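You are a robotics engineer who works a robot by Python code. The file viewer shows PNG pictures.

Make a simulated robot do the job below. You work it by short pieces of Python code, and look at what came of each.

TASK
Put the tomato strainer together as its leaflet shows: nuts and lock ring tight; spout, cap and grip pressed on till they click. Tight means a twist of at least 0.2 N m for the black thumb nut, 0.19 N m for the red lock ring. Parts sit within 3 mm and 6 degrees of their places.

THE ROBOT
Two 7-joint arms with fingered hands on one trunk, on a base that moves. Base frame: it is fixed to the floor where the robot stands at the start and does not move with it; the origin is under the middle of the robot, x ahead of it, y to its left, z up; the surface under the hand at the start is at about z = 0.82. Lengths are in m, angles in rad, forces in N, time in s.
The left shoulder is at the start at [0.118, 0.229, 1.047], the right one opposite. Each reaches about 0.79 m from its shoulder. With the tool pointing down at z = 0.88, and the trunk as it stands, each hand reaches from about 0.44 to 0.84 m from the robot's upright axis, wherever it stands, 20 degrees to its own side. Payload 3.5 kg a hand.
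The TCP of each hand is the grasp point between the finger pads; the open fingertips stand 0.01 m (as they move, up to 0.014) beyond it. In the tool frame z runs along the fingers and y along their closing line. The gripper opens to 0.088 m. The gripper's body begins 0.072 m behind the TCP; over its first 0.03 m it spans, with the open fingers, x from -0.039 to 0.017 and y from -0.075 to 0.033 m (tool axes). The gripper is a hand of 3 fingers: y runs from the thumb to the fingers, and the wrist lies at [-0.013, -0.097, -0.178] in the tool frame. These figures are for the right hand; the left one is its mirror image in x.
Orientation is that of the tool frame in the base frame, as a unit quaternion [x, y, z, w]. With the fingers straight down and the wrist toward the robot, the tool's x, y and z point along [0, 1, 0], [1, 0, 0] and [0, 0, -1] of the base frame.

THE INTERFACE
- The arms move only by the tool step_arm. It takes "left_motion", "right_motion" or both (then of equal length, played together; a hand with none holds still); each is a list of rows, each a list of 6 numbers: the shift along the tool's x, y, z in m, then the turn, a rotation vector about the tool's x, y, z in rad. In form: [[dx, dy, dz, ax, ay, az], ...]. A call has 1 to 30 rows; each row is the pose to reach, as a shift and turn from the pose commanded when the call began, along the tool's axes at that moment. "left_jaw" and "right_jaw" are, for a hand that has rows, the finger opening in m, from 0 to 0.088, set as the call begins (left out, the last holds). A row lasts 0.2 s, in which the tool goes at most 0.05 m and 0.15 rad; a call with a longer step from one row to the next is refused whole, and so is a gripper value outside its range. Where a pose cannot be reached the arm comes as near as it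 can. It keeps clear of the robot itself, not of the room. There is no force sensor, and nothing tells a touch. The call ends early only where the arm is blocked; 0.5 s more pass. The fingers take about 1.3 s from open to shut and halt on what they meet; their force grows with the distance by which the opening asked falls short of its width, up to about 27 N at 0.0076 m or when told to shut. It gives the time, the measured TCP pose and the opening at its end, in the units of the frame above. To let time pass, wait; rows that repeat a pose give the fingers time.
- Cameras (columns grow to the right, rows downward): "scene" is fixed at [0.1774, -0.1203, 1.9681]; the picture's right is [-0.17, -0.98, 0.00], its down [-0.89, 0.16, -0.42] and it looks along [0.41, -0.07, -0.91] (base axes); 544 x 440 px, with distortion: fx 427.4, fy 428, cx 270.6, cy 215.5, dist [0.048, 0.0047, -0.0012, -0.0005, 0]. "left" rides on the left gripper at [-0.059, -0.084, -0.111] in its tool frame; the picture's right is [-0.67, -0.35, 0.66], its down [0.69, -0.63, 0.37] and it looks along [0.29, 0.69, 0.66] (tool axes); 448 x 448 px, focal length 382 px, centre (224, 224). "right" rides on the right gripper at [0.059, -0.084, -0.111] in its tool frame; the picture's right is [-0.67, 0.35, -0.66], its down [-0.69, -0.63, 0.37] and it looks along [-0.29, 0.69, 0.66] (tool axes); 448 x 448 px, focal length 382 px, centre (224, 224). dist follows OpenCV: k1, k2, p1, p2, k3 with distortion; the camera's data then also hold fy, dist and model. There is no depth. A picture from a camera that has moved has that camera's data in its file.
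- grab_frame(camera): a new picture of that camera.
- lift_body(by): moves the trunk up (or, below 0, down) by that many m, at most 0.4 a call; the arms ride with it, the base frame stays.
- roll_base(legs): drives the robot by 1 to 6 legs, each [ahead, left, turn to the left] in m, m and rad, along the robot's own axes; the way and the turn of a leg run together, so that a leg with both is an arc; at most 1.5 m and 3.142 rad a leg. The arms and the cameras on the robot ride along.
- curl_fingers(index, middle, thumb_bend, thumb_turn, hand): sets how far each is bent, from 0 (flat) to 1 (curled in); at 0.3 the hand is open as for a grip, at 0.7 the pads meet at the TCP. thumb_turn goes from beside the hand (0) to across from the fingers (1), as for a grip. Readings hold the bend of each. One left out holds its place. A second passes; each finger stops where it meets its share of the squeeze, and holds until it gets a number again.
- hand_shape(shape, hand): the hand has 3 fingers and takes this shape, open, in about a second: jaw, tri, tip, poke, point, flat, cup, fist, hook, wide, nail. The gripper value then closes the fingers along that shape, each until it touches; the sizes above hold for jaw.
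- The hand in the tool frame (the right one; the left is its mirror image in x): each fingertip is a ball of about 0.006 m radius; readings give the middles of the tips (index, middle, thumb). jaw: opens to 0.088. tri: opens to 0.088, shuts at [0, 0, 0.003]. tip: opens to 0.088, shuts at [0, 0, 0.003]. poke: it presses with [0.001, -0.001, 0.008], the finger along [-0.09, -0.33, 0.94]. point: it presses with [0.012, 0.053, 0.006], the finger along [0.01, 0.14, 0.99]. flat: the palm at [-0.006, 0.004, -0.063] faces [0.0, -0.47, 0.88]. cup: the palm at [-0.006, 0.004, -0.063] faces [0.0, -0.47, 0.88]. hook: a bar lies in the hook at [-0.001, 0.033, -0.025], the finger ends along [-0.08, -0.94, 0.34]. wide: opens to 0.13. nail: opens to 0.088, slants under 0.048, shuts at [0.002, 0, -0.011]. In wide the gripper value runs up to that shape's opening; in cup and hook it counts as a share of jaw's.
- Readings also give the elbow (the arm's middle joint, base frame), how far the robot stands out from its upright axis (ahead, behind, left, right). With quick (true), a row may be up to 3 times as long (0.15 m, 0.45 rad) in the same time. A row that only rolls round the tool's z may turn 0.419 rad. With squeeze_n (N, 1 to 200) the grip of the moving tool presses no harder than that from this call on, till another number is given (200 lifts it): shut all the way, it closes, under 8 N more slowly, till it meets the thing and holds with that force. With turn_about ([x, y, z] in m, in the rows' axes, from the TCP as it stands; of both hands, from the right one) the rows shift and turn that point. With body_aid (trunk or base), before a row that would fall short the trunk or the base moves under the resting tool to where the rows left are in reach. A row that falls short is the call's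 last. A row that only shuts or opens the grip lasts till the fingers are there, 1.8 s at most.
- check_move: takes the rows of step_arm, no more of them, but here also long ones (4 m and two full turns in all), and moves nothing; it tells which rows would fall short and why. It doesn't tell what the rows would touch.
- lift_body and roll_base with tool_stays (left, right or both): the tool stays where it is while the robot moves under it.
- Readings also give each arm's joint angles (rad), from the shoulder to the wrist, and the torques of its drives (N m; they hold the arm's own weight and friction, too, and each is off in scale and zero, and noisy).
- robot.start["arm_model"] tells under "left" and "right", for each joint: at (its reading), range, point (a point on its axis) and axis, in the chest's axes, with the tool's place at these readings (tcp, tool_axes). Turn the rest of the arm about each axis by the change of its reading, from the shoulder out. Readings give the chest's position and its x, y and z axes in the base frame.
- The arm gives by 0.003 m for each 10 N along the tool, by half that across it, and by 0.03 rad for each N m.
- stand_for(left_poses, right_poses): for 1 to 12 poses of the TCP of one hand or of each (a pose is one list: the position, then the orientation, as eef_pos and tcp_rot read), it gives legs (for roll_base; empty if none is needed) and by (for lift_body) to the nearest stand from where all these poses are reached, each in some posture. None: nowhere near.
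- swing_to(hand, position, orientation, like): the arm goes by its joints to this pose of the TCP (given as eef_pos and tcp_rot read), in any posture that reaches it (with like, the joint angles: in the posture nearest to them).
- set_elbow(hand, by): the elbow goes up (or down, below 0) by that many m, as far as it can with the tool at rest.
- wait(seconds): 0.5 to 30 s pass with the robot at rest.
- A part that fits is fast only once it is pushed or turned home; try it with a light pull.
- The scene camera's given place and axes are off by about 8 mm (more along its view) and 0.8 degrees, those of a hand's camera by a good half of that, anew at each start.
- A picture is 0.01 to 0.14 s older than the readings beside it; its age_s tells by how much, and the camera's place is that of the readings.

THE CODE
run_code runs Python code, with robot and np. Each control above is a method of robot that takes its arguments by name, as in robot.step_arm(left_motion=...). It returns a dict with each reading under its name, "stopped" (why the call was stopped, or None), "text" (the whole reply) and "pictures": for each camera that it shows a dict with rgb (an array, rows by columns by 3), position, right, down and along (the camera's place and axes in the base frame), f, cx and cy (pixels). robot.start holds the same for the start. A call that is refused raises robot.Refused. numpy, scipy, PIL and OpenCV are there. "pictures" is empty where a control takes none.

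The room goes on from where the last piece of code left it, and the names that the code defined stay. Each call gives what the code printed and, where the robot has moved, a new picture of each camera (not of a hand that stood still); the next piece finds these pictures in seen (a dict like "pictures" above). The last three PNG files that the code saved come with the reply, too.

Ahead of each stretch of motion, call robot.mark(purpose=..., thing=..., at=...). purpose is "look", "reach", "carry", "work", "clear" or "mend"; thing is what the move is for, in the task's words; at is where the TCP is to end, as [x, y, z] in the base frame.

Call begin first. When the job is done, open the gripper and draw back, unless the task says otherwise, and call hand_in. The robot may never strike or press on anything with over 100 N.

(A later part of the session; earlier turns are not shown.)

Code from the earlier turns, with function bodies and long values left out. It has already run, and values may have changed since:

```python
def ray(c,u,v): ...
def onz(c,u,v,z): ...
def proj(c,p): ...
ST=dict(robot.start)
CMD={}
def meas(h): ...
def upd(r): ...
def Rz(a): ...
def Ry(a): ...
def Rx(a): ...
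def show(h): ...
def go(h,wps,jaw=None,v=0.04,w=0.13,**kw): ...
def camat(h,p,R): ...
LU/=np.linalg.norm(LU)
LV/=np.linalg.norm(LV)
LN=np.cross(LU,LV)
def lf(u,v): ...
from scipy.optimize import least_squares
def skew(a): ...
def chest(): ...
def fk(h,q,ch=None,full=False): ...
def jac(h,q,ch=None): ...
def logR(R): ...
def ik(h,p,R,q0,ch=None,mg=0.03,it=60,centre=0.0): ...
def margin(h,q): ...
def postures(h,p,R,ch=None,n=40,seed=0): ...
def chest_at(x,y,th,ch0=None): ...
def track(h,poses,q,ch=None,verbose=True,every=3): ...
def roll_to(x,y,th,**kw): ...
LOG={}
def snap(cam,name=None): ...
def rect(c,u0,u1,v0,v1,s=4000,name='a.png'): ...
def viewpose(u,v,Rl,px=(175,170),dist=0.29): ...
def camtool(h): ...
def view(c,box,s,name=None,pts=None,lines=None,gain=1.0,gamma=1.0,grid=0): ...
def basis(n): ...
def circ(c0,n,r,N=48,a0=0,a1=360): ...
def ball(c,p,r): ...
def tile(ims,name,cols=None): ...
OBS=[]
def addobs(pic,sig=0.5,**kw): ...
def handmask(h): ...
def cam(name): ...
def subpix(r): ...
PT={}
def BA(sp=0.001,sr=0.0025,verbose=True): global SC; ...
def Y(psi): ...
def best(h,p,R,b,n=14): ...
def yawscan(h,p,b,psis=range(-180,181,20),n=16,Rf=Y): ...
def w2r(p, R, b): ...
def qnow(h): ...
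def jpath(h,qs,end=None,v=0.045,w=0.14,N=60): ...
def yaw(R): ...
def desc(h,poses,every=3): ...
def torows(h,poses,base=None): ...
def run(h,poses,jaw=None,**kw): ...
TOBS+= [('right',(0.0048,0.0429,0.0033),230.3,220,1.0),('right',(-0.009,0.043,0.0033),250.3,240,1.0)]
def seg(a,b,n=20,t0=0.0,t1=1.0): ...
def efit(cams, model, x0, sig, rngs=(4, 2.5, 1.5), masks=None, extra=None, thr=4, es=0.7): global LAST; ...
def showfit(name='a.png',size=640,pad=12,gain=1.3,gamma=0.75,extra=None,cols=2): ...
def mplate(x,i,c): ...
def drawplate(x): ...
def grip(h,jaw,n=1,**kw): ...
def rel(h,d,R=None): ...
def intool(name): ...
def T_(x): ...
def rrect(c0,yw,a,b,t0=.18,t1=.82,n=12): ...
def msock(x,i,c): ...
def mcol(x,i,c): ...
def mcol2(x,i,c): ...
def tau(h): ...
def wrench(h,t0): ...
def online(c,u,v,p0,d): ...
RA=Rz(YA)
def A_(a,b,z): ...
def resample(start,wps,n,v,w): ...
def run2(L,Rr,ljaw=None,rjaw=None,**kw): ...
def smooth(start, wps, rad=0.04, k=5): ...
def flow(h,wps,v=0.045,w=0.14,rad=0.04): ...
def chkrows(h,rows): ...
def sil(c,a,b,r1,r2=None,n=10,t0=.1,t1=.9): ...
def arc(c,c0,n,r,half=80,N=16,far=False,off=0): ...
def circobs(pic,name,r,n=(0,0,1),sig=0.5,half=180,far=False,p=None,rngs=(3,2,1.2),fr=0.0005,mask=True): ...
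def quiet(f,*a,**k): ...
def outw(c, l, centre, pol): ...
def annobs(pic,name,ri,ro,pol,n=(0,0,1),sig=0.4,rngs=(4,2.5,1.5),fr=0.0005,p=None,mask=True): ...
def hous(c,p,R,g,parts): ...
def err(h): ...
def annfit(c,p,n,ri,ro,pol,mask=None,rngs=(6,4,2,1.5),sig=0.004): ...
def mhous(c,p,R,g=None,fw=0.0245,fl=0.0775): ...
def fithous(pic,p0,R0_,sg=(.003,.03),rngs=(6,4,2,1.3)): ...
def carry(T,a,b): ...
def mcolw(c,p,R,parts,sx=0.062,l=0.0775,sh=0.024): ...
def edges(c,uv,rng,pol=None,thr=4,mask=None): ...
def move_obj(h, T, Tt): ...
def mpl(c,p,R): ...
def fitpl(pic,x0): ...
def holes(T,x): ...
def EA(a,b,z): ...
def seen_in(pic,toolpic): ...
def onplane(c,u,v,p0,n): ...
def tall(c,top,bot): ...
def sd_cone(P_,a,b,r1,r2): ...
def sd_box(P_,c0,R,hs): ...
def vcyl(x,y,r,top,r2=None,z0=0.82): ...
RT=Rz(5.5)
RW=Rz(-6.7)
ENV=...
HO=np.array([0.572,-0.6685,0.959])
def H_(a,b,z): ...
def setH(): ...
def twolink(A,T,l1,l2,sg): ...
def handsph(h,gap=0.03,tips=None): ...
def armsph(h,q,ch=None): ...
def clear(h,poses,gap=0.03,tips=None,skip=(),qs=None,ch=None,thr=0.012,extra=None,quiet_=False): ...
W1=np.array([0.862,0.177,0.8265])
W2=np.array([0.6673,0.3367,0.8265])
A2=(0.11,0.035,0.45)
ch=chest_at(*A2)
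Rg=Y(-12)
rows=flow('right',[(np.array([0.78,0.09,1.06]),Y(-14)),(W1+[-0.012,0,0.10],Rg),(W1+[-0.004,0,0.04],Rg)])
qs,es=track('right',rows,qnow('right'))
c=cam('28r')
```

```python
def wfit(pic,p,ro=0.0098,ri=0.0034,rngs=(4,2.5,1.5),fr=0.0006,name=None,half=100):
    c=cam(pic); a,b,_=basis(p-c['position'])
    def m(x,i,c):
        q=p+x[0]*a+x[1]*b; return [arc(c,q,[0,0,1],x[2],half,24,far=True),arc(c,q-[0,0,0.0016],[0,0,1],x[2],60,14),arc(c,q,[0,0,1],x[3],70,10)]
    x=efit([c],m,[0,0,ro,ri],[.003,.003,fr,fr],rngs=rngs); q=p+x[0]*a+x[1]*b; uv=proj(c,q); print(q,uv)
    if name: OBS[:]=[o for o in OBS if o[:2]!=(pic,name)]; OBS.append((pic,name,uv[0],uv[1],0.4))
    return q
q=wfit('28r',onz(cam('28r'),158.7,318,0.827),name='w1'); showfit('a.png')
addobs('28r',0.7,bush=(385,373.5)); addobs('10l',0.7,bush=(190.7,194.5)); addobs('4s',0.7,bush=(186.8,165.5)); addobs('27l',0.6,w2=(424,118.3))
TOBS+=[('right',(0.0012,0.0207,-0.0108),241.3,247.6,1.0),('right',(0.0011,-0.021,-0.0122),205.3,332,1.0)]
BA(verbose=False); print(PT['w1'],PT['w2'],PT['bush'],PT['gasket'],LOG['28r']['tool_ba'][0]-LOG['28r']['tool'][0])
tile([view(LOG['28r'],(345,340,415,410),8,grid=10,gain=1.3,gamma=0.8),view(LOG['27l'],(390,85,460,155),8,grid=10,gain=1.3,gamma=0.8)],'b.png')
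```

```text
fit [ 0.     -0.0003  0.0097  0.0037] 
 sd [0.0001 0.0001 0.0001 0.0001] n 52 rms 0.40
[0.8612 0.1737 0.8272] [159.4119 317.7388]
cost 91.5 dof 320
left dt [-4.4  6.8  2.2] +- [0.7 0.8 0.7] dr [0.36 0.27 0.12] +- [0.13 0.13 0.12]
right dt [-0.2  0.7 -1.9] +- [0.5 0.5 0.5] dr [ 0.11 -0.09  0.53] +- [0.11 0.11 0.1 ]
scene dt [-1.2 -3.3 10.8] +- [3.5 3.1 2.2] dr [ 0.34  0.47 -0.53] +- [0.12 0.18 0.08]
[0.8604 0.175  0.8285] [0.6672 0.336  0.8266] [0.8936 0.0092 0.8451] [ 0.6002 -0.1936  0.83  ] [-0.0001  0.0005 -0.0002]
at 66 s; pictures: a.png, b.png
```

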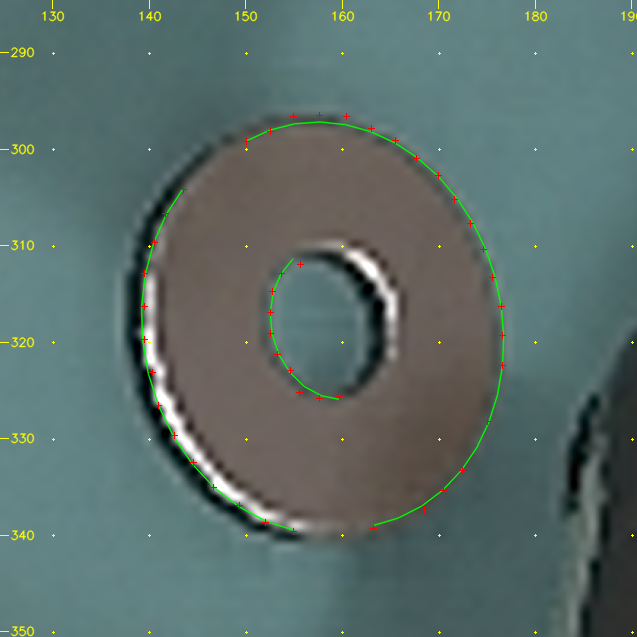

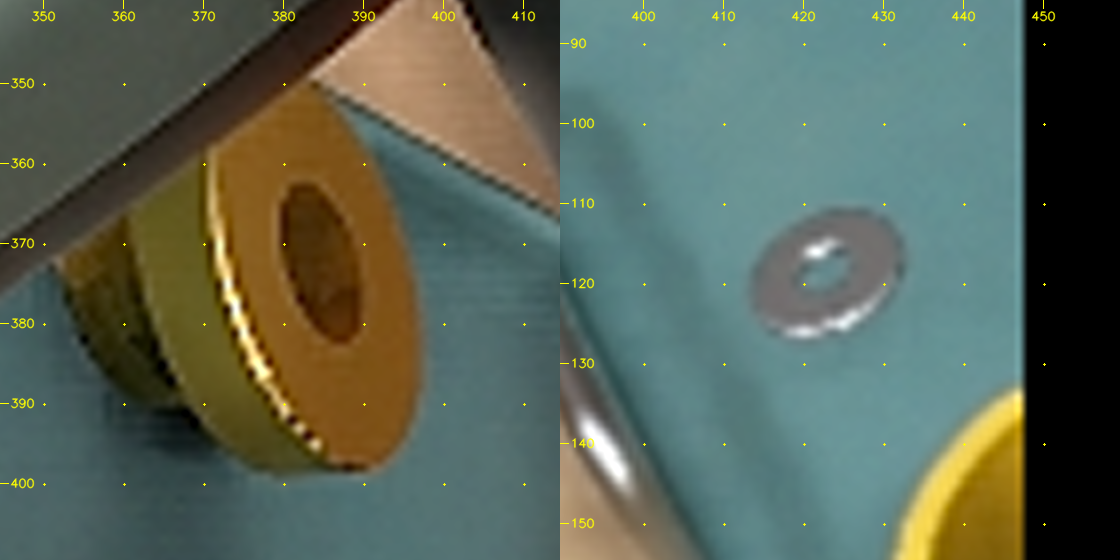

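```python
def aim(h,pw,pt,pic=None,R=None):
    # command so that tool point pt comes to world point pw (pw as seen in the present reading)
    pm,Rm=meas(h); pc,Rc=CMD[h]; R=Rc if R is None else R; Rn=R@Rc.T@Rm
    return np.array(pw)-Rn@np.array(pt)+(pc-pm),R
LOG['28r'].pop('tool_ba',None); w=onz(cam('28r'),159.2,317.7,0.828); print(w)
NP=np.array([0.0012,0,-0.0115])
tg=aim('right',np.r_[w[:2],0.826+0.006+0.006],NP); robot.mark(purpose='reach',thing='washer',at=tg[0].tolist())
go('right',[(tg[0]+[0,0,0.015],tg[1]),tg],v=0.015); snap('right','29r'); t0=tau('right')
q=wfit('29r',w); p,R=meas('right'); print('washer in tool',R.T@(q-p))
c=cam('29r'); view(c,(160,220,290,360),8,'a.png',grid=10,gain=1.5,gamma=0.7,lines=[proj(c,circ(q,[0,0,1],0.0097))]+[(ball(intool('29r'),t,0.006),1) for t in c['tips']]);
```

```text
[0.8608 0.1743 0.828 ]
right t 66.7 pos [0.862  0.1735 0.825 ] err [ 4.0805  0.3841 -0.4964] rot err [ 0.1443 -0.1782 -0.018 ] gap 0.0296 
   q [1.881, 0.77, -1.607, 1.119, -2.442, 1.524, -2.04] tau [12.39, 5.33, 3.92, -0.84, -0.42, -0.31, 0.08]
fit [-0.0006  0.001   0.0095  0.0038] 
 sd [0.0001 0.0001 0.0001 0.0001] n 46 rms 0.53
[0.8607 0.1752 0.8273] [207.8312 293.8086]
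washer in tool [ 0.0014 -0.0016 -0.0023]
at 67 s; pictures: scene, right, a.png
```

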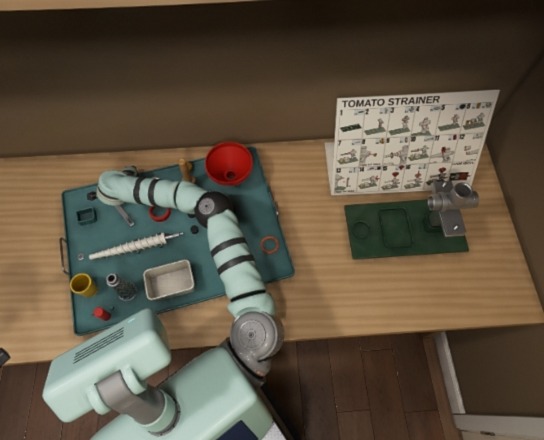

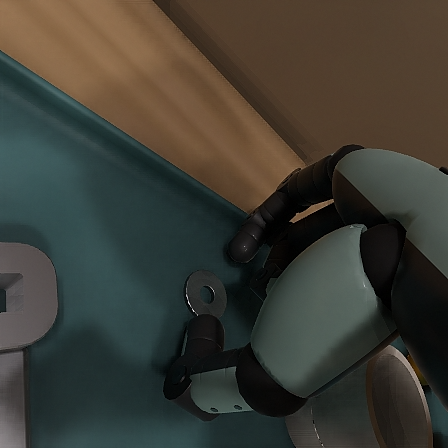

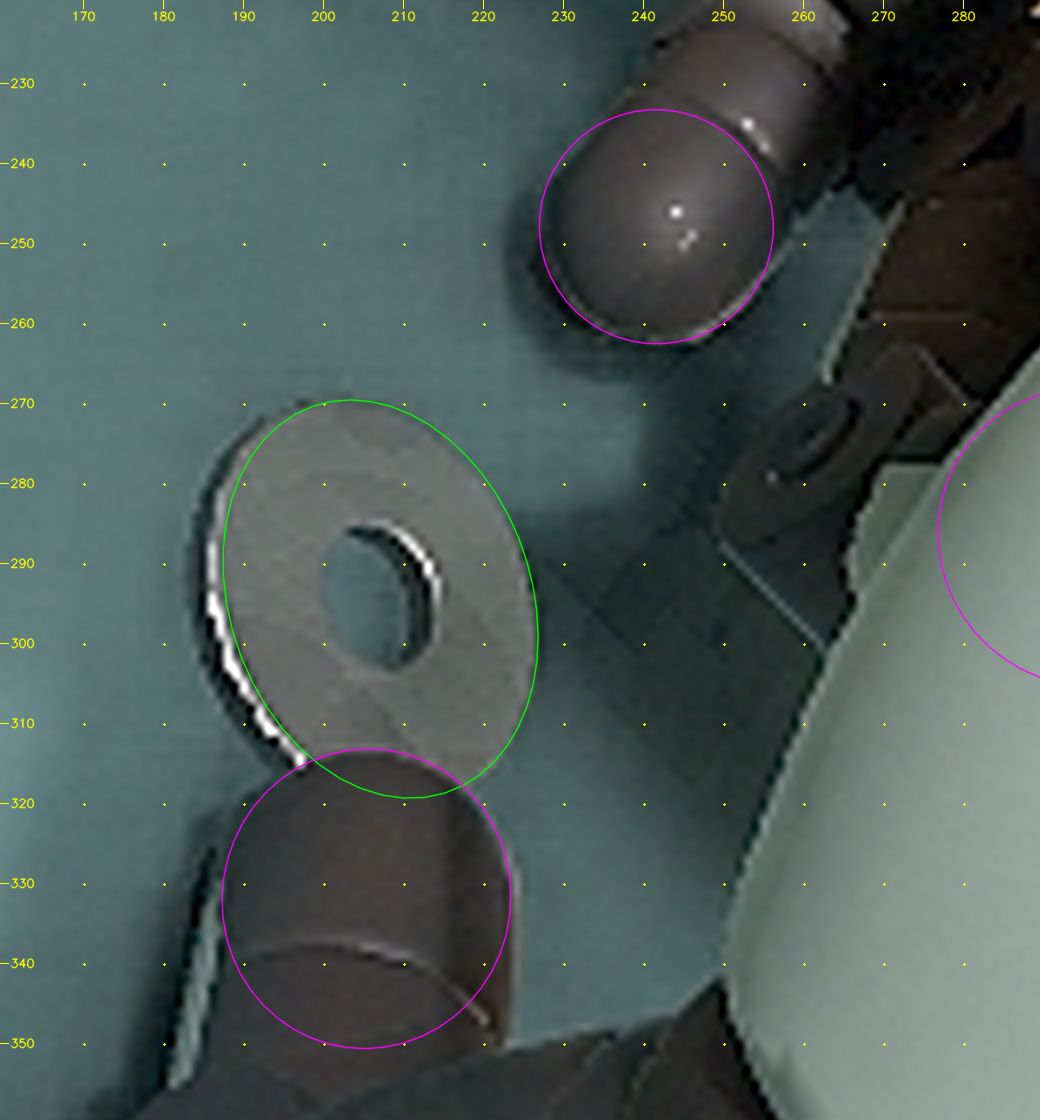

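```python
def relT(h,d): return (CMD[h][0]+CMD[h][1]@np.array(d,float),CMD[h][1])
go('right',[relT('right',[0.0003,-0.0012,0.003]),relT('right',[0.0003,-0.0012,0.0072])],v=0.004); print('wrench',wrench('right',t0).round(2),ST['right_fingertips']); snap('right','30r')
grip('right',0.0,squeeze_n=5); snap('right','31r')
robot.mark(purpose='carry',thing='washer',at=(CMD['right'][0]+[0,0,0.024]).tolist())
run('right',[rel('right',[0,0,0.008*k]) for k in (1,2,3)]); show('right'); print(ST['right_fingertips']); snap('right','32r')
tile([view(LOG[n],(165,225,285,355),4,grid=10,gain=1.5,gamma=0.7) for n in ['30r','31r','32r']],'a.png')
```

```text
right t 67.6 pos [0.8601 0.1743 0.8204] err [3.2919 0.6411 2.1036] rot err [ 0.1103 -0.5002 -0.0901] gap 0.0287 
   q [1.874, 0.768, -1.611, 1.126, -2.45, 1.518, -2.023] tau [9.73, 4.04, 2.97, -0.04, 0.49, 0.18, -0.03]
wrench [ 1.71  0.23  3.8   0.03 -0.3   0.01] [[0.0008, 0.0198, -0.0116], [-0.0075, -0.0027, -0.0387], [0.0011, -0.021, -0.0122]]
right t 68.3 pos [0.8602 0.1744 0.8199] err [3.3919 0.7411 1.6036] rot err [ 0.2162 -0.267  -0.0901] gap 0.0192 
   q [1.874, 0.768, -1.609, 1.124, -2.447, 1.518, -2.026] tau [9.84, 4.58, 3.13, -0.46, 0.46, 0.05, -0.12]
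tips [[0.0023, 0.013, -0.0106], [-0.0075, -0.0027, -0.0387], [0.0024, -0.016, -0.0119]] bend [0.72, 0.93, 0.5, 1.0]
right t 69.4 pos [0.8594 0.1714 0.8428] err [ 2.5919 -2.2589  0.5036] rot err [ 0.1442 -0.178  -0.0901] gap 0.0015 
   q [1.916, 0.791, -1.613, 1.143, -2.428, 1.55, -2.058] tau [12.27, 5.67, 4.27, -0.93, -0.46, -0.17, 0.0]
[[0.0029, 0.0047, -0.0107], [-0.0073, -0.0039, -0.0395], [0.0017, -0.0092, -0.0108]]
at 69 s; pictures: scene, right, a.png
```

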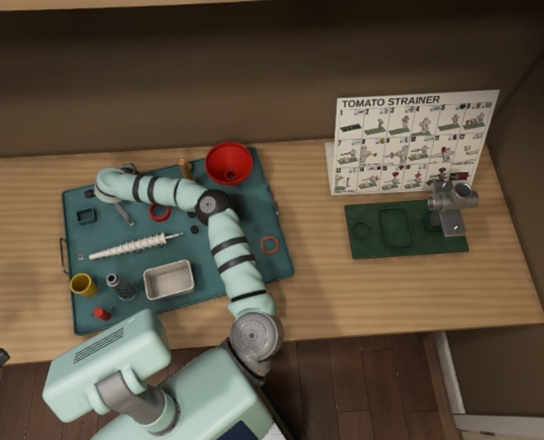

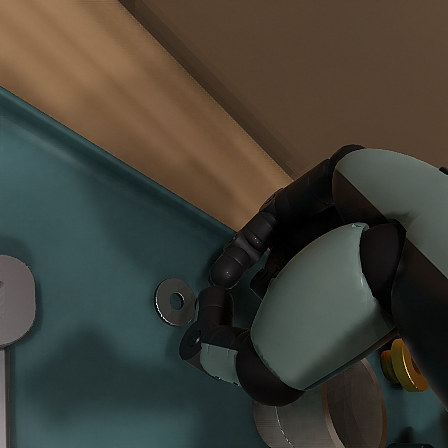

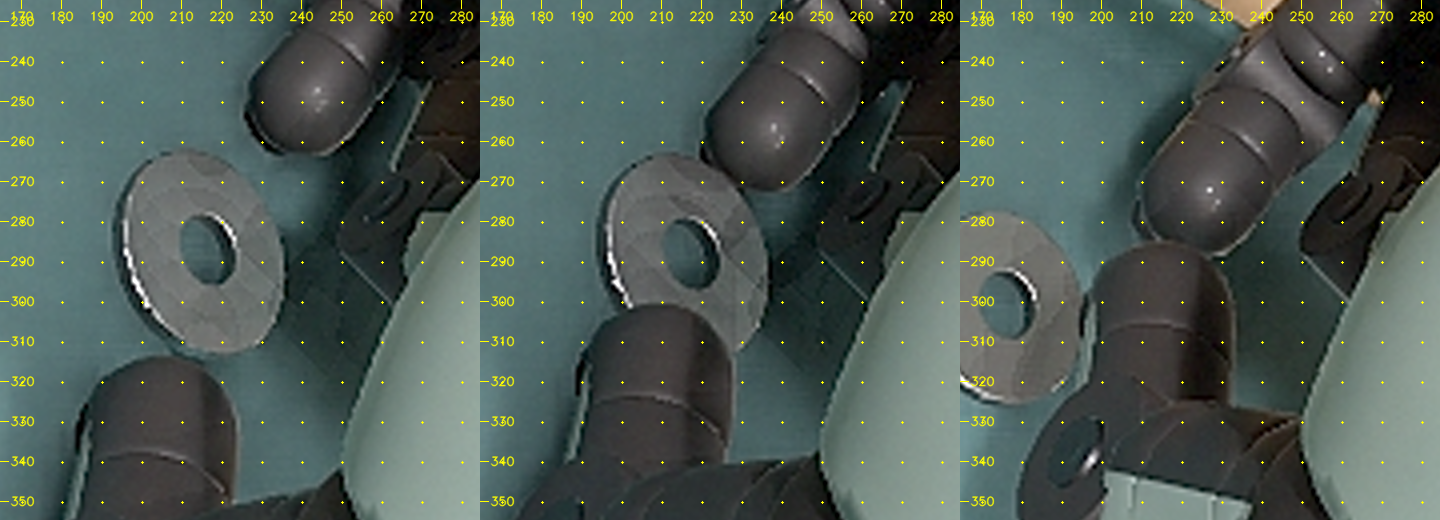

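```python
ims=[]
for n,uv in (('30r',(216.6,287.2)),('31r',(217.5,287.4)),('32r',(176.5,300.6))):
    c=cam(n); p,R=c['tool']; q=onz(c,*uv,0.8275); print(n,'tips',c['tips'][[0,2]].tolist(),'washer',q,R.T@(q-p),c['age_s'])
    ims.append(view(c,(180,240,260,335),8,grid=10,gain=2.2,gamma=0.7,lines=[(ball(intool(n),t,0.006),1) for t in c['tips'][[0,2]]]))
tile(ims[1:],'a.png')
tile([view(LOG['28r'],(215,225,265,275),13,gain=3,gamma=0.7,grid=10),view(LOG['28r'],(165,305,225,365),11,gain=3,gamma=0.7,grid=10)],'b.png')
```

```text
30r tips [[0.0008, 0.0198, -0.0116], [0.0011, -0.021, -0.0122]] washer [0.8603 0.176  0.8275] [ 0.0018 -0.0001 -0.0071] 0.036
31r tips [[0.0023, 0.013, -0.0106], [0.0024, -0.016, -0.0119]] washer [0.8602 0.176  0.8275] [ 0.0017 -0.0003 -0.0076] 0.033
32r tips [[0.0029, 0.0047, -0.0107], [0.0017, -0.0092, -0.0108]] washer [0.8585 0.1758 0.8275] [ 0.004  -0.0018  0.0153] 0.028
at 69 s; pictures: a.png, b.png
```

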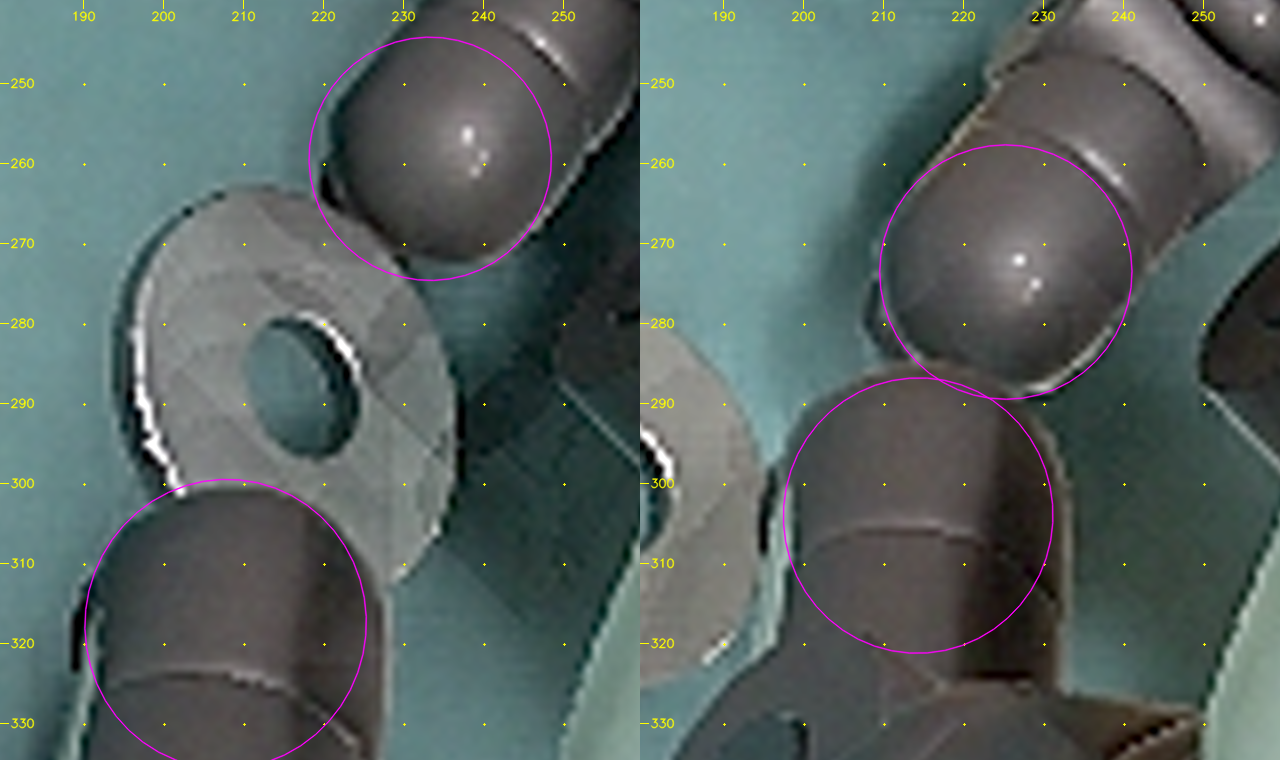

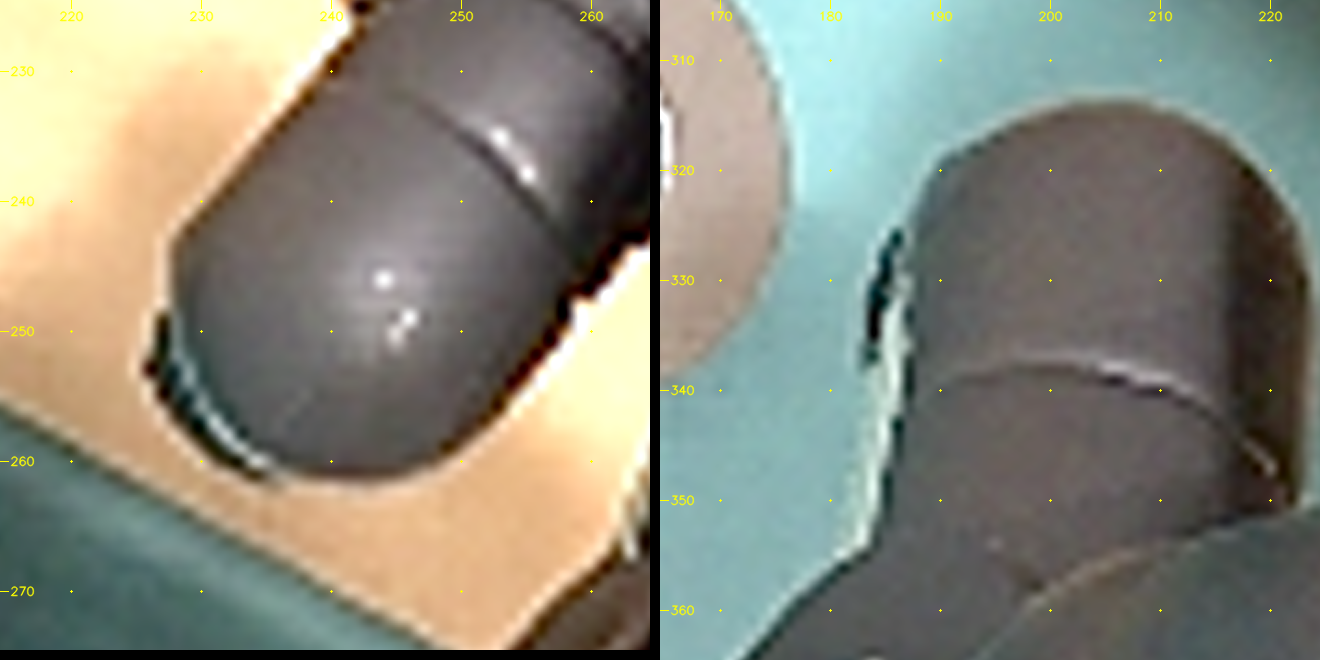

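```python
robot.mark(purpose='mend',thing='washer',at=[0.859,0.175,0.818])
Rt=CMD['right'][1]@Rx(-2.0)
tg=aim('right',[0.8592,0.1758,0.826+0.006+0.005],[0.0018,-0.0005,-0.0115],R=Rt)
run('right',[(tg[0]+[0,0,0.012],Rt),(tg[0]+[0,0,0.006],Rt),(tg[0]+[0,0,0.002],Rt),tg],jaw=0.028,squeeze_n=200); show('right'); snap('right','33r'); t0=tau('right'); print(ST['right_fingertips'])
def wtool(pic,uv0,z):
    c=cam(pic); p,R=c['tool']; q=quiet(wfit,pic,onz(c,*uv0,z)); q=onz(c,*proj(c,q),z); print('washer',q,'in tool',R.T@(q-p)); return q,R.T@(q-p)
q,qt=wtool('33r',proj(cam('33r'),np.array([0.8592,0.1758,0.8275])),0.8275); showfit()
```

```text
right t 70.7 pos [0.859  0.1762 0.8257] err [1.8519 0.0604 0.6825] rot err [ 0.0516  0.0387 -0.0173] gap 0.0271 
   q [1.894, 0.77, -1.63, 1.148, -2.47, 1.529, -2.0] tau [12.28, 5.25, 3.86, -0.79, -0.5, -0.28, 0.09]
[[0.0008, 0.0201, -0.0097], [-0.0075, -0.0034, -0.04], [0.001, -0.0196, -0.0104]]
washer [0.8582 0.1768 0.8275] in tool [ 0.0004 -0.0008 -0.0018]
at 71 s; pictures: scene, right, a.png
```

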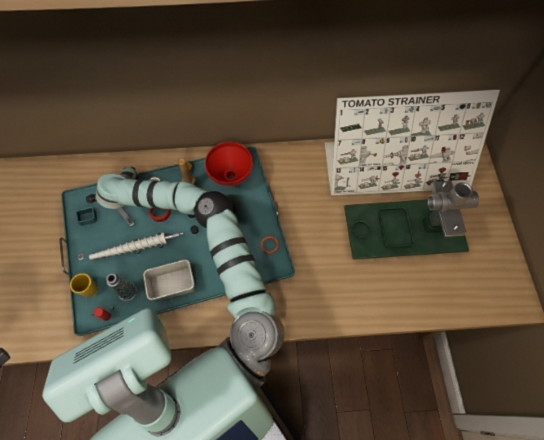

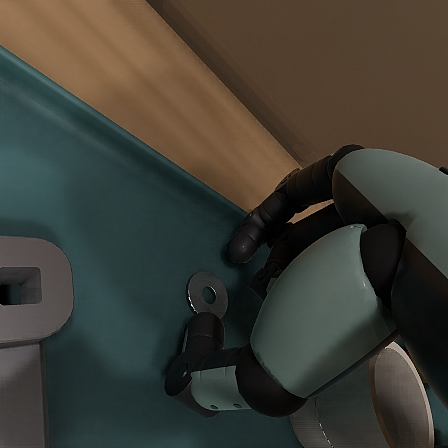

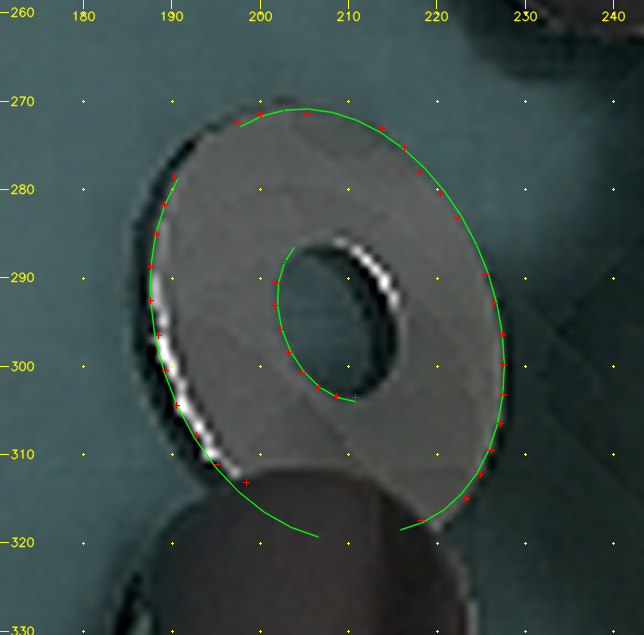

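```python
dx=CMD['right'][1]@np.array([-0.0012,-0.0004,0])
go('right',[rel('right',dx+[0,0,-0.004]),rel('right',dx+[0,0,-0.0088])],v=0.0045); print('wrench',wrench('right',t0).round(2),ST['right_fingertips']); snap('right','34r')
grip('right',0.0,n=3,squeeze_n=5); snap('right','35r'); print('wrench',wrench('right',t0).round(2))
tile([view(LOG[n],(180,240,260,335),8,grid=10,gain=2.2,gamma=0.7) for n in ['34r','35r']],'a.png')
```

```text
right t 71.7 pos [0.8589 0.1754 0.8214] err [2.3924 0.3511 5.1965] rot err [ 0.2128  0.0218 -0.0145] gap 0.0284 
   q [1.881, 0.766, -1.63, 1.145, -2.473, 1.517, -1.991] tau [9.23, 3.52, 2.77, -0.23, 0.39, -0.11, -0.05]
wrench [-0.91 -1.54  5.39  0.12 -0.51 -0.01] [[0.0008, 0.0208, -0.0106], [-0.0075, -0.0034, -0.04], [0.0011, -0.0196, -0.012]]
right t 72.8 pos [0.8593 0.1757 0.8216] err [2.7924 0.6511 5.3965] rot err [ 0.2128  0.0218 -0.0145] gap 0.014 
   q [1.881, 0.766, -1.63, 1.145, -2.473, 1.517, -1.991] tau [8.82, 4.41, 2.6, -0.39, 0.26, 0.11, 0.02]
tips [[0.002, 0.0108, -0.0099], [-0.0075, -0.0034, -0.04], [0.0025, -0.0148, -0.0119]] bend [0.73, 0.93, 0.5, 1.0]
wrench [-0.16  0.27  5.15  0.01 -0.29  0.03]
at 73 s; pictures: scene, right, a.png
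```

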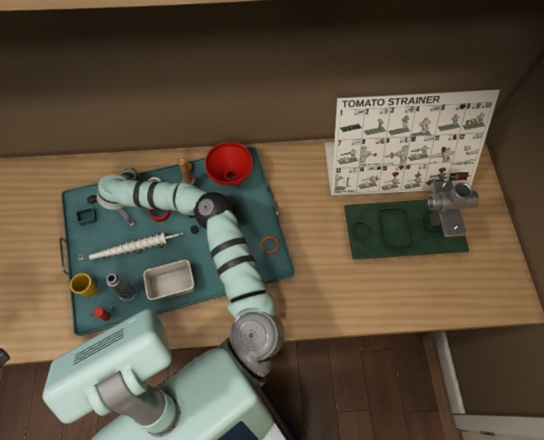

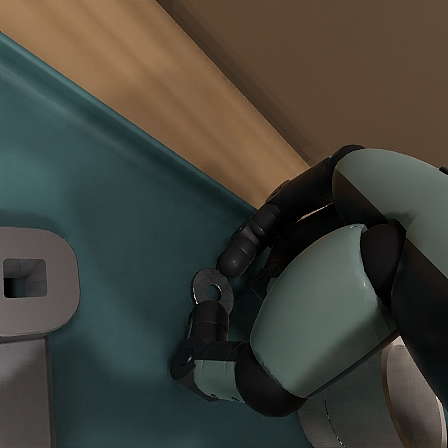

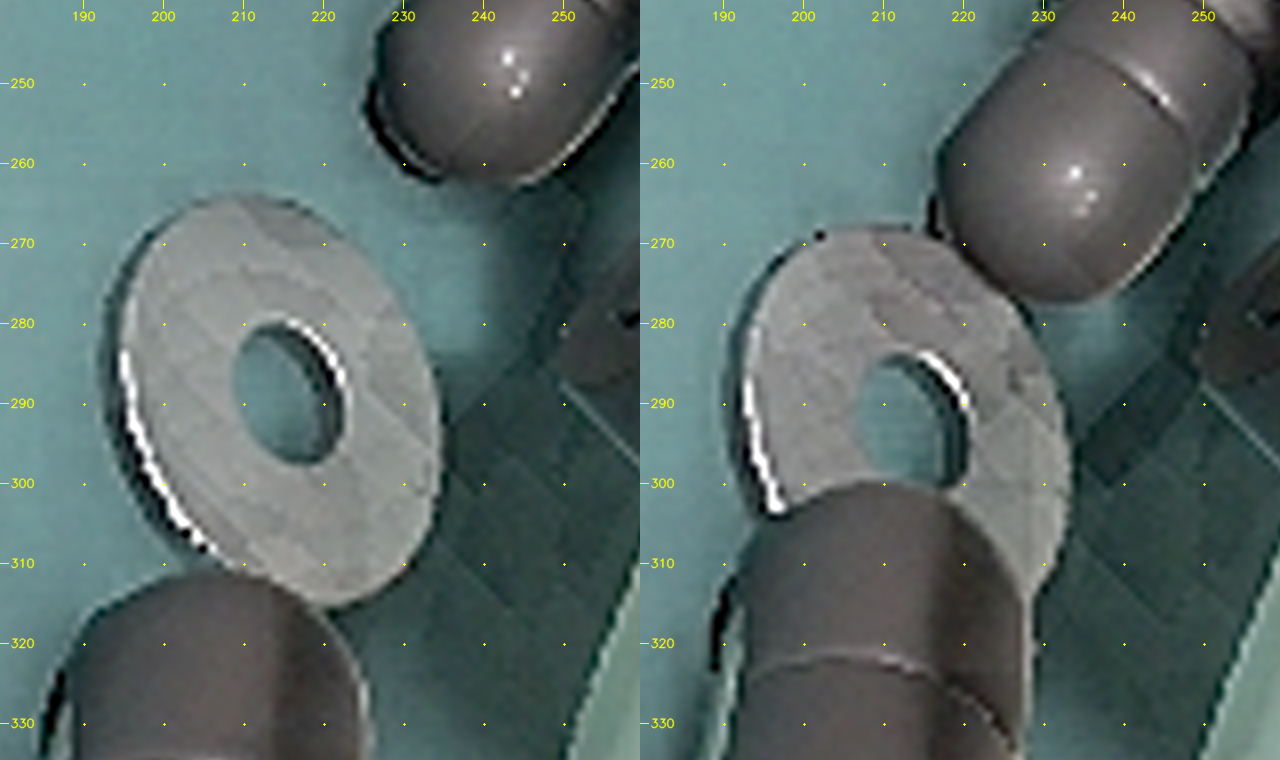

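```python
robot.mark(purpose='carry',thing='washer',at=(CMD['right'][0]+[0,0,0.03]).tolist())
run('right',[rel('right',[0,0,z]) for z in (0.004,0.008,0.014,0.022,0.030)]); show('right'); print(ST['right_fingertips']); snap('right','36r')
view(LOG['36r'],(160,230,270,345),8,'a.png',grid=10,gain=2.2,gamma=0.7);
```

```text
right t 74.3 pos [0.8578 0.1759 0.8463] err [1.2924 0.8511 0.0965] rot err [ 0.0516  0.0387 -0.0173] gap 0.0145 
   q [1.932, 0.787, -1.634, 1.161, -2.45, 1.555, -2.028] tau [12.94, 6.17, 4.06, -0.76, -0.54, -0.07, 0.12]
[[0.003, 0.0105, -0.0118], [-0.0073, -0.0019, -0.0482], [0.002, -0.0144, -0.0111]]
at 74 s; pictures: scene, right, a.png
```

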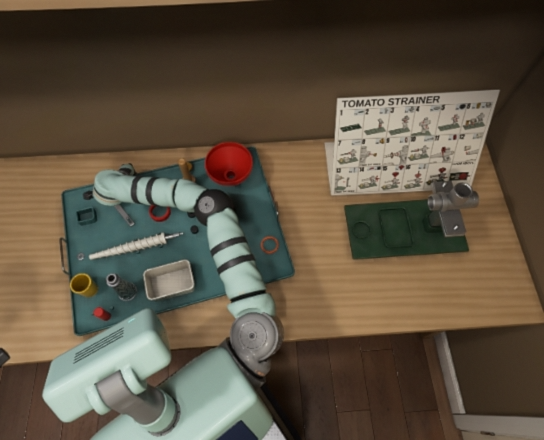

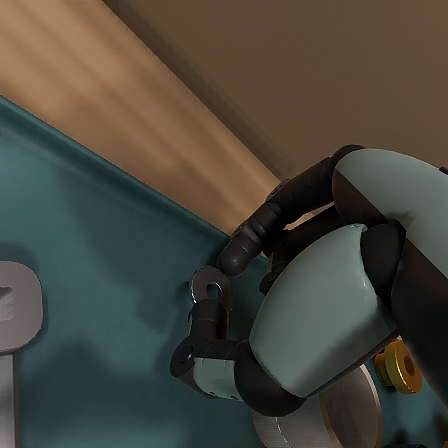

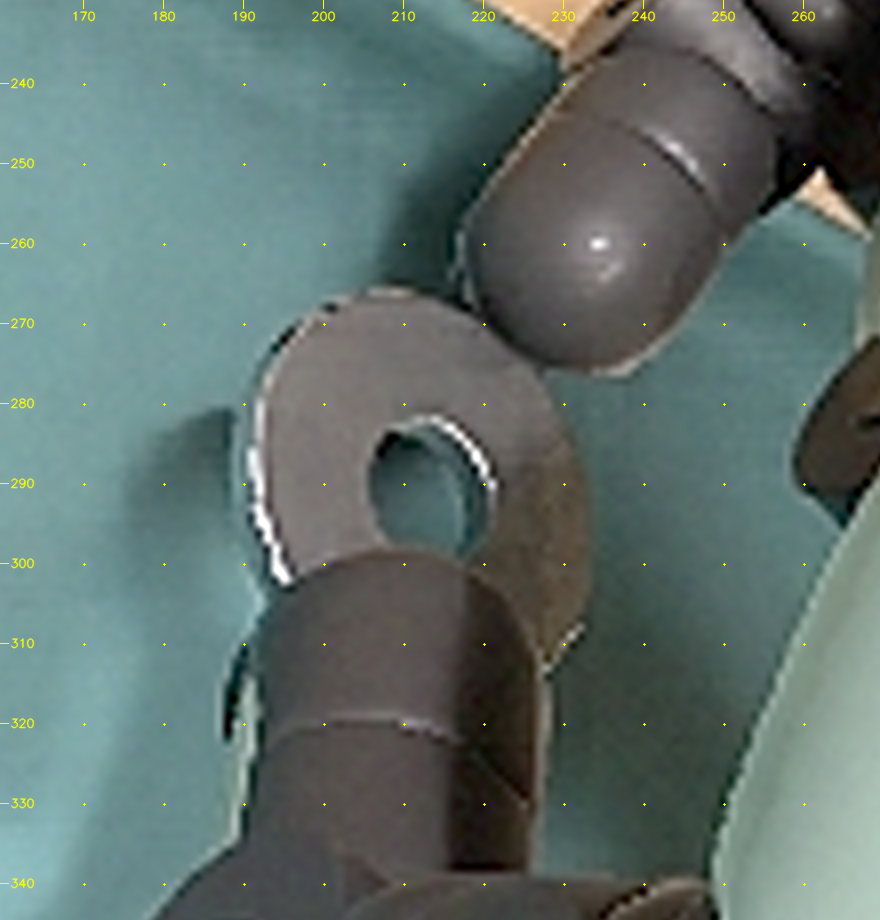

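```python
robot.mark(purpose='carry',thing='washer',at=H_(0.062,0,0.02).tolist())
M=(0.082,-0.185,0.0)
pre=w2r(np.array([0.632,-0.60,1.085]),Y(-72),M); print(pre[0],yaw(pre[1]))
rows=flow('right',[rel('right',[-0.005,0,0.06]),(np.array([0.79,0.11,1.05]),Y(-22)),pre],v=0.04)
qs,es=track('right',rows,qnow('right'),every=6); clear('right',rows[2:],0.03,qs=qs[2:],thr=0.04)
if chkrows('right',rows):
    run('right',rows); show('right'); roll_to(*M); snap('right','37r'); print(meas('right')[0],ST['right_finger_gap'])
    Rg=Y(-92)@Rx(-2); rows=flow('right',[(H_(0.066,0.02,0.09),Y(-88)@Rx(-2)),(H_(0.062,0,0.025),Rg)],v=0.03)
    qs,es=track('right',rows,qnow('right'),every=6); clear('right',rows,tips=ST['right_fingertips'],qs=qs,thr=0.03); chkrows('right',rows)
```

```text
[ 0.7869 -0.0972  1.085 ] -46.10230766008679
0 [0.8547 0.175  0.8677] [ 2.01  0.8  -1.72  1.18 -2.36  1.54 -2.02] err 0.0000 elbow [ 0.62 -0.07  1.1 ]
6 [0.7897 0.0748 1.0555] [ 2.54  1.09 -1.95  1.46 -2.18  1.94 -2.14] err 0.0000 elbow [ 0.56 -0.15  1.22]
11 [ 0.7869 -0.0972  1.085 ] [ 2.71  1.44 -2.09  1.57 -2.44  2.25 -2.28] err 0.0000 elbow [ 0.53 -0.25  1.22]
clear: all > 40 mm ((np.float64(68.0), 'spout', 0, 'middletip'))
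right 12 rows: every row is in reach
right t 77.9 pos [ 0.7876 -0.0973  1.0868] err [ 0.6758 -0.0973  1.8   ] rot err [ 0.2555 -0.0206  0.0457] gap 0.012 
   q [2.625, 1.466, -1.963, 1.574, -2.541, 2.334, -2.351] tau [7.46, -4.62, 4.17, -1.52, -0.47, -0.34, 0.04]
base [0.0838, -0.182, 0.002] stands [0.595, 0.259, 0.532, 0.524] t 80.2
[ 0.6379 -0.593   1.0868] 0.0119
0 [ 0.6383 -0.606   1.0789] [ 2.63  1.44 -2.02  1.54 -2.51  2.3  -2.29] err 0.0000 elbow [ 0.34 -0.63  1.21]
5 [ 0.6336 -0.6752  0.984 ] [ 2.43  1.5  -2.1   1.53 -2.49  2.17 -1.96] err 0.0000 elbow [ 0.35 -0.64  1.17]
clear: [(18.8, 'inlet', 5, 'palm'), (28.4, 'plate', 5, 'indextip')]
right 6 rows: every row is in reach
at 80 s; pictures: scene, right, left
```

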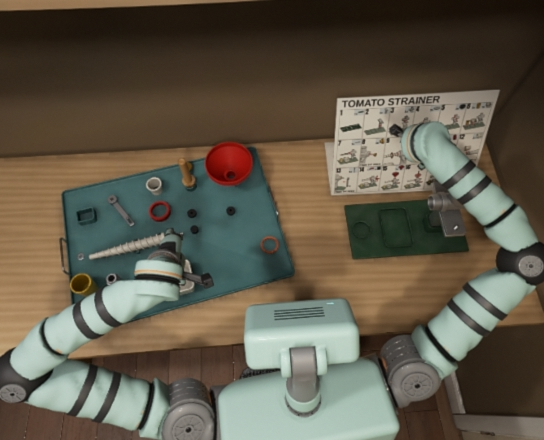

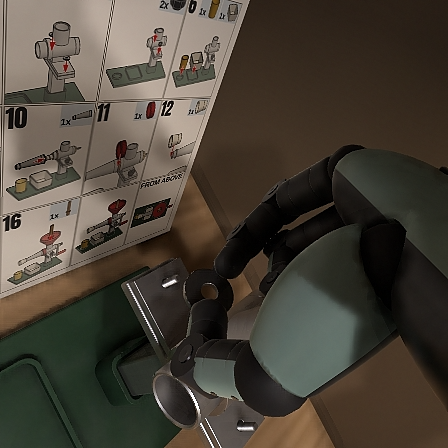

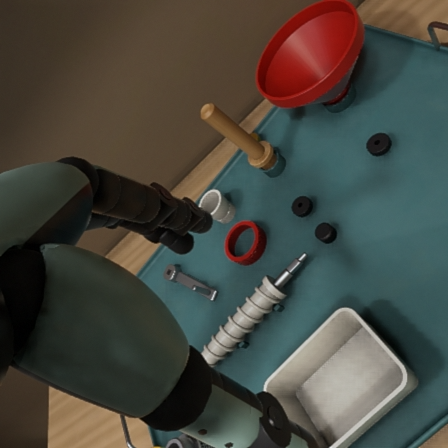

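```python
rows=flow('right',[(H_(0.066,0.02,0.09),Y(-88)@Rx(-2)),(H_(0.062,0,0.045),Rg),(H_(0.062,0,0.021),Rg)],v=0.03,rad=0.02)
run('right',rows); show('right'); snap('right','38r'); print(ST['right_fingertips'])
c=cam('38r'); view(c,(130,240,260,370),8,'a.png',grid=10,gain=2,gamma=0.7,lines=[proj(c,circ(H_(0.062,0,z),[0,0,1],0.003)) for z in (0,0.0155)]);
```

```text
right t 81.8 pos [ 0.6334 -0.6743  0.9803] err [-0.2315  0.9497  0.3   ] rot err [ 0.164  -0.1514  0.0547] gap 0.0108 
   q [2.353, 1.543, -1.988, 1.564, -2.576, 2.225, -1.991] tau [7.91, -1.75, 4.32, -1.13, -0.36, -0.27, 0.06]
[[0.0021, 0.0111, -0.0091], [-0.0073, -0.0019, -0.0482], [0.0028, -0.0156, -0.0118]]
at 82 s; pictures: scene, right, a.png
```

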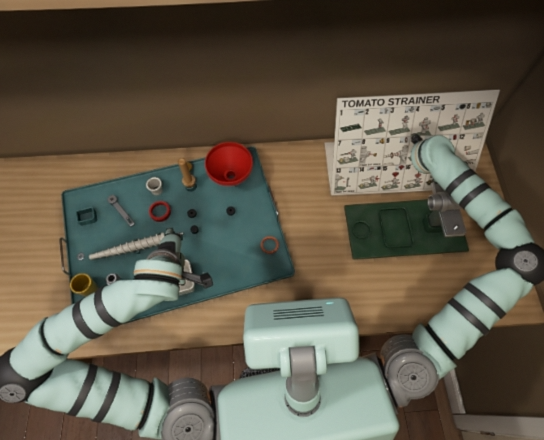

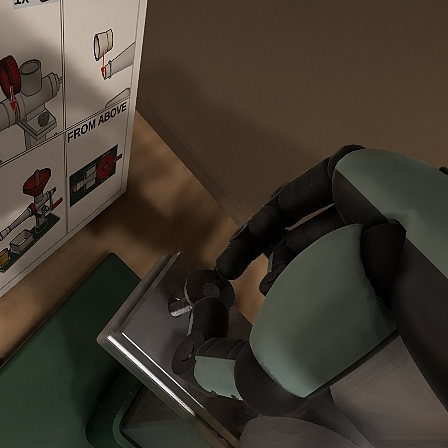

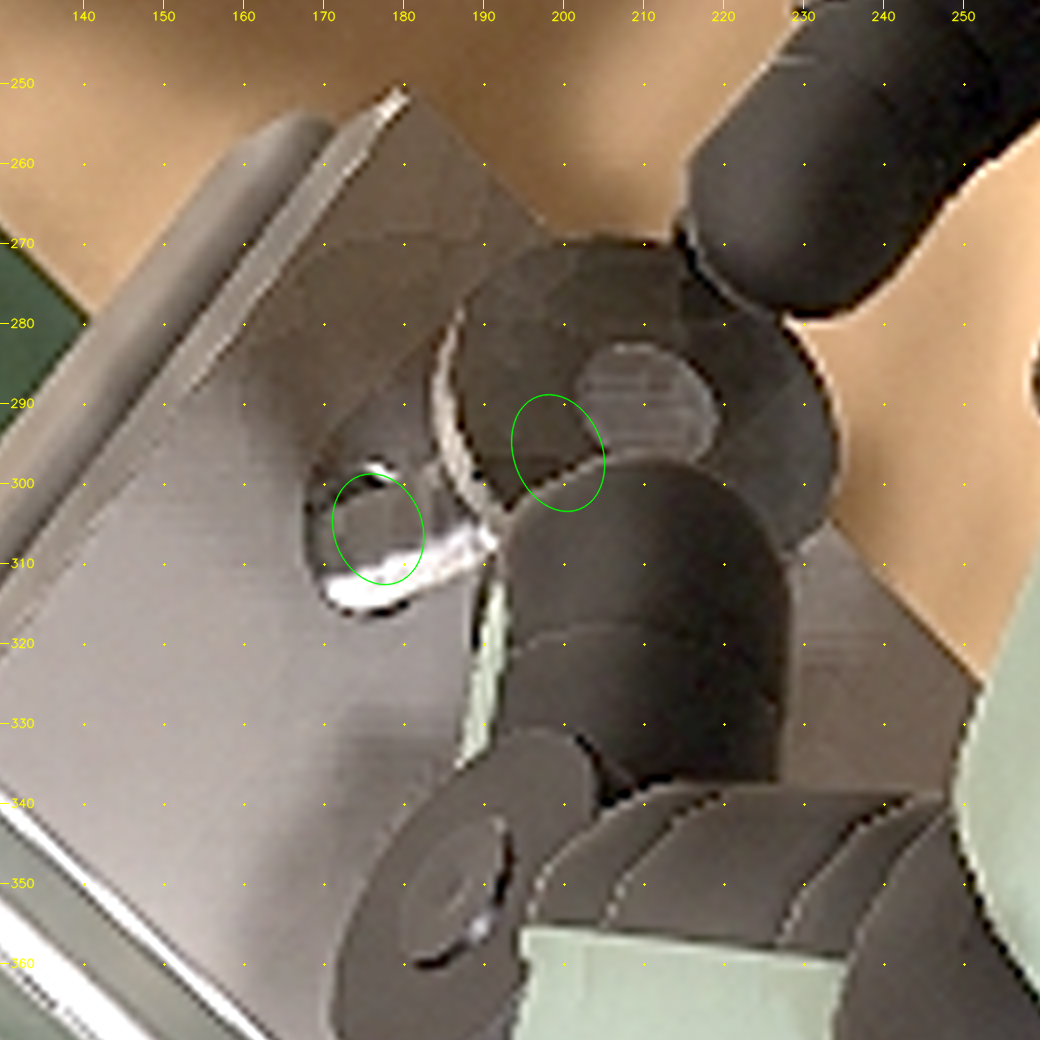

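```python
def ringfit(c,uvs,r,p0,n0,sp,sn=0.3):
    a,b,n0=basis(n0); rays=[ray(c,*uv) for uv in uvs]; r=np.broadcast_to(r,len(uvs))
    def res(x):
        n=n0+x[3]*a+x[4]*b; n/=np.linalg.norm(n)
        return np.r_[[(np.linalg.norm(o+d*((x[:3]-o)@n)/(d@n)-x[:3])-ri)/0.00015 for (o,d),ri in zip(rays,r)],(x[:3]-p0)/sp,x[3:]/sn]
    so=least_squares(res,np.r_[p0,0,0]); x=so.x; n=n0+x[3]*a+x[4]*b; print('centre',x[:3],'n',n/np.linalg.norm(n),'res',so.fun.round(1)); return x[:3],n/np.linalg.norm(n)
ct=intool('38r')
wc,wn=ringfit(ct,[(200,269.8),(210,269.3),(192,274),(187.8,280),(186.2,288),(187.5,296),(190.5,302),(229,281),(233,288),(234.5,296),(232.5,304.5),(201.5,288),(209,282.3),(219,291),(204,295)],[0.0097]*11+[0.0034]*4,np.array([0.002,-0.002,-0.0075]),[0,0,1],np.array([.001,.001,.0012]))
ringfit(intool('36r'),[(208,265.6),(198,269.5),(193,279),(192.3,290),(195.5,300),(216,267.5),(229,279),(233.5,295),(232,308),(205.6,289),(212,282),(221,291)],[0.0097]*9+[0.0034]*3,np.array([0.002,-0.002,-0.0075]),[0,0,1],np.array([.001,.001,.0012]))
for z in (-0.006,-0.007,-0.008,-0.009): print(onz(ct,*proj(ct,wc),z))
c=cam('38r'); p,R=c['tool']; print('washer world',p+R@wc,R@wn); print('hole',onz(c,175.8,306.6,0.959))
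tile([view(LOG['37r'],(150,260,195,305),14,grid=5,gain=1.8,gamma=0.7),view(LOG['37r'],(225,403,270,448),14,grid=5,gain=1.8,gamma=0.7),view(LOG['26r'],(45,225,90,270),14,grid=5,gain=1.5,gamma=0.7),view(LOG['25r'],(97,190,142,235),14,grid=5,gain=1.5,gamma=0.7)],'a.png',2)
```

```text
centre [ 0.0026 -0.0021 -0.0055] n [-0.3867 -0.0228  0.9219] res [-0.6 -0.2 -0.7 -1.  -0.9 -0.   0.6 -0.4 -0.   0.1 -0.   1.8  2.   0.2  0.2  0.6 -0.1  1.6  1.4  0.1]
centre [ 0.0026 -0.0027 -0.0077] n [-0.0697 -0.0073  0.9975] res [ 0.6  0.6 -0.7 -0.2 -0.5  0.   0.8 -1.4  1.7  2.  -0.8  0.4  0.6 -0.7 -0.2  0.2  0. ]
[ 0.0028 -0.0025 -0.006 ]
[ 0.0033 -0.0032 -0.007 ]
[ 0.0038 -0.004  -0.008 ]
[ 0.0044 -0.0047 -0.009 ]
washer world [ 0.636  -0.6721  0.9858] [-0.3843  0.0064 -0.9232]
hole [ 0.6339 -0.6745  0.959 ]
at 82 s; pictures: a.png
```

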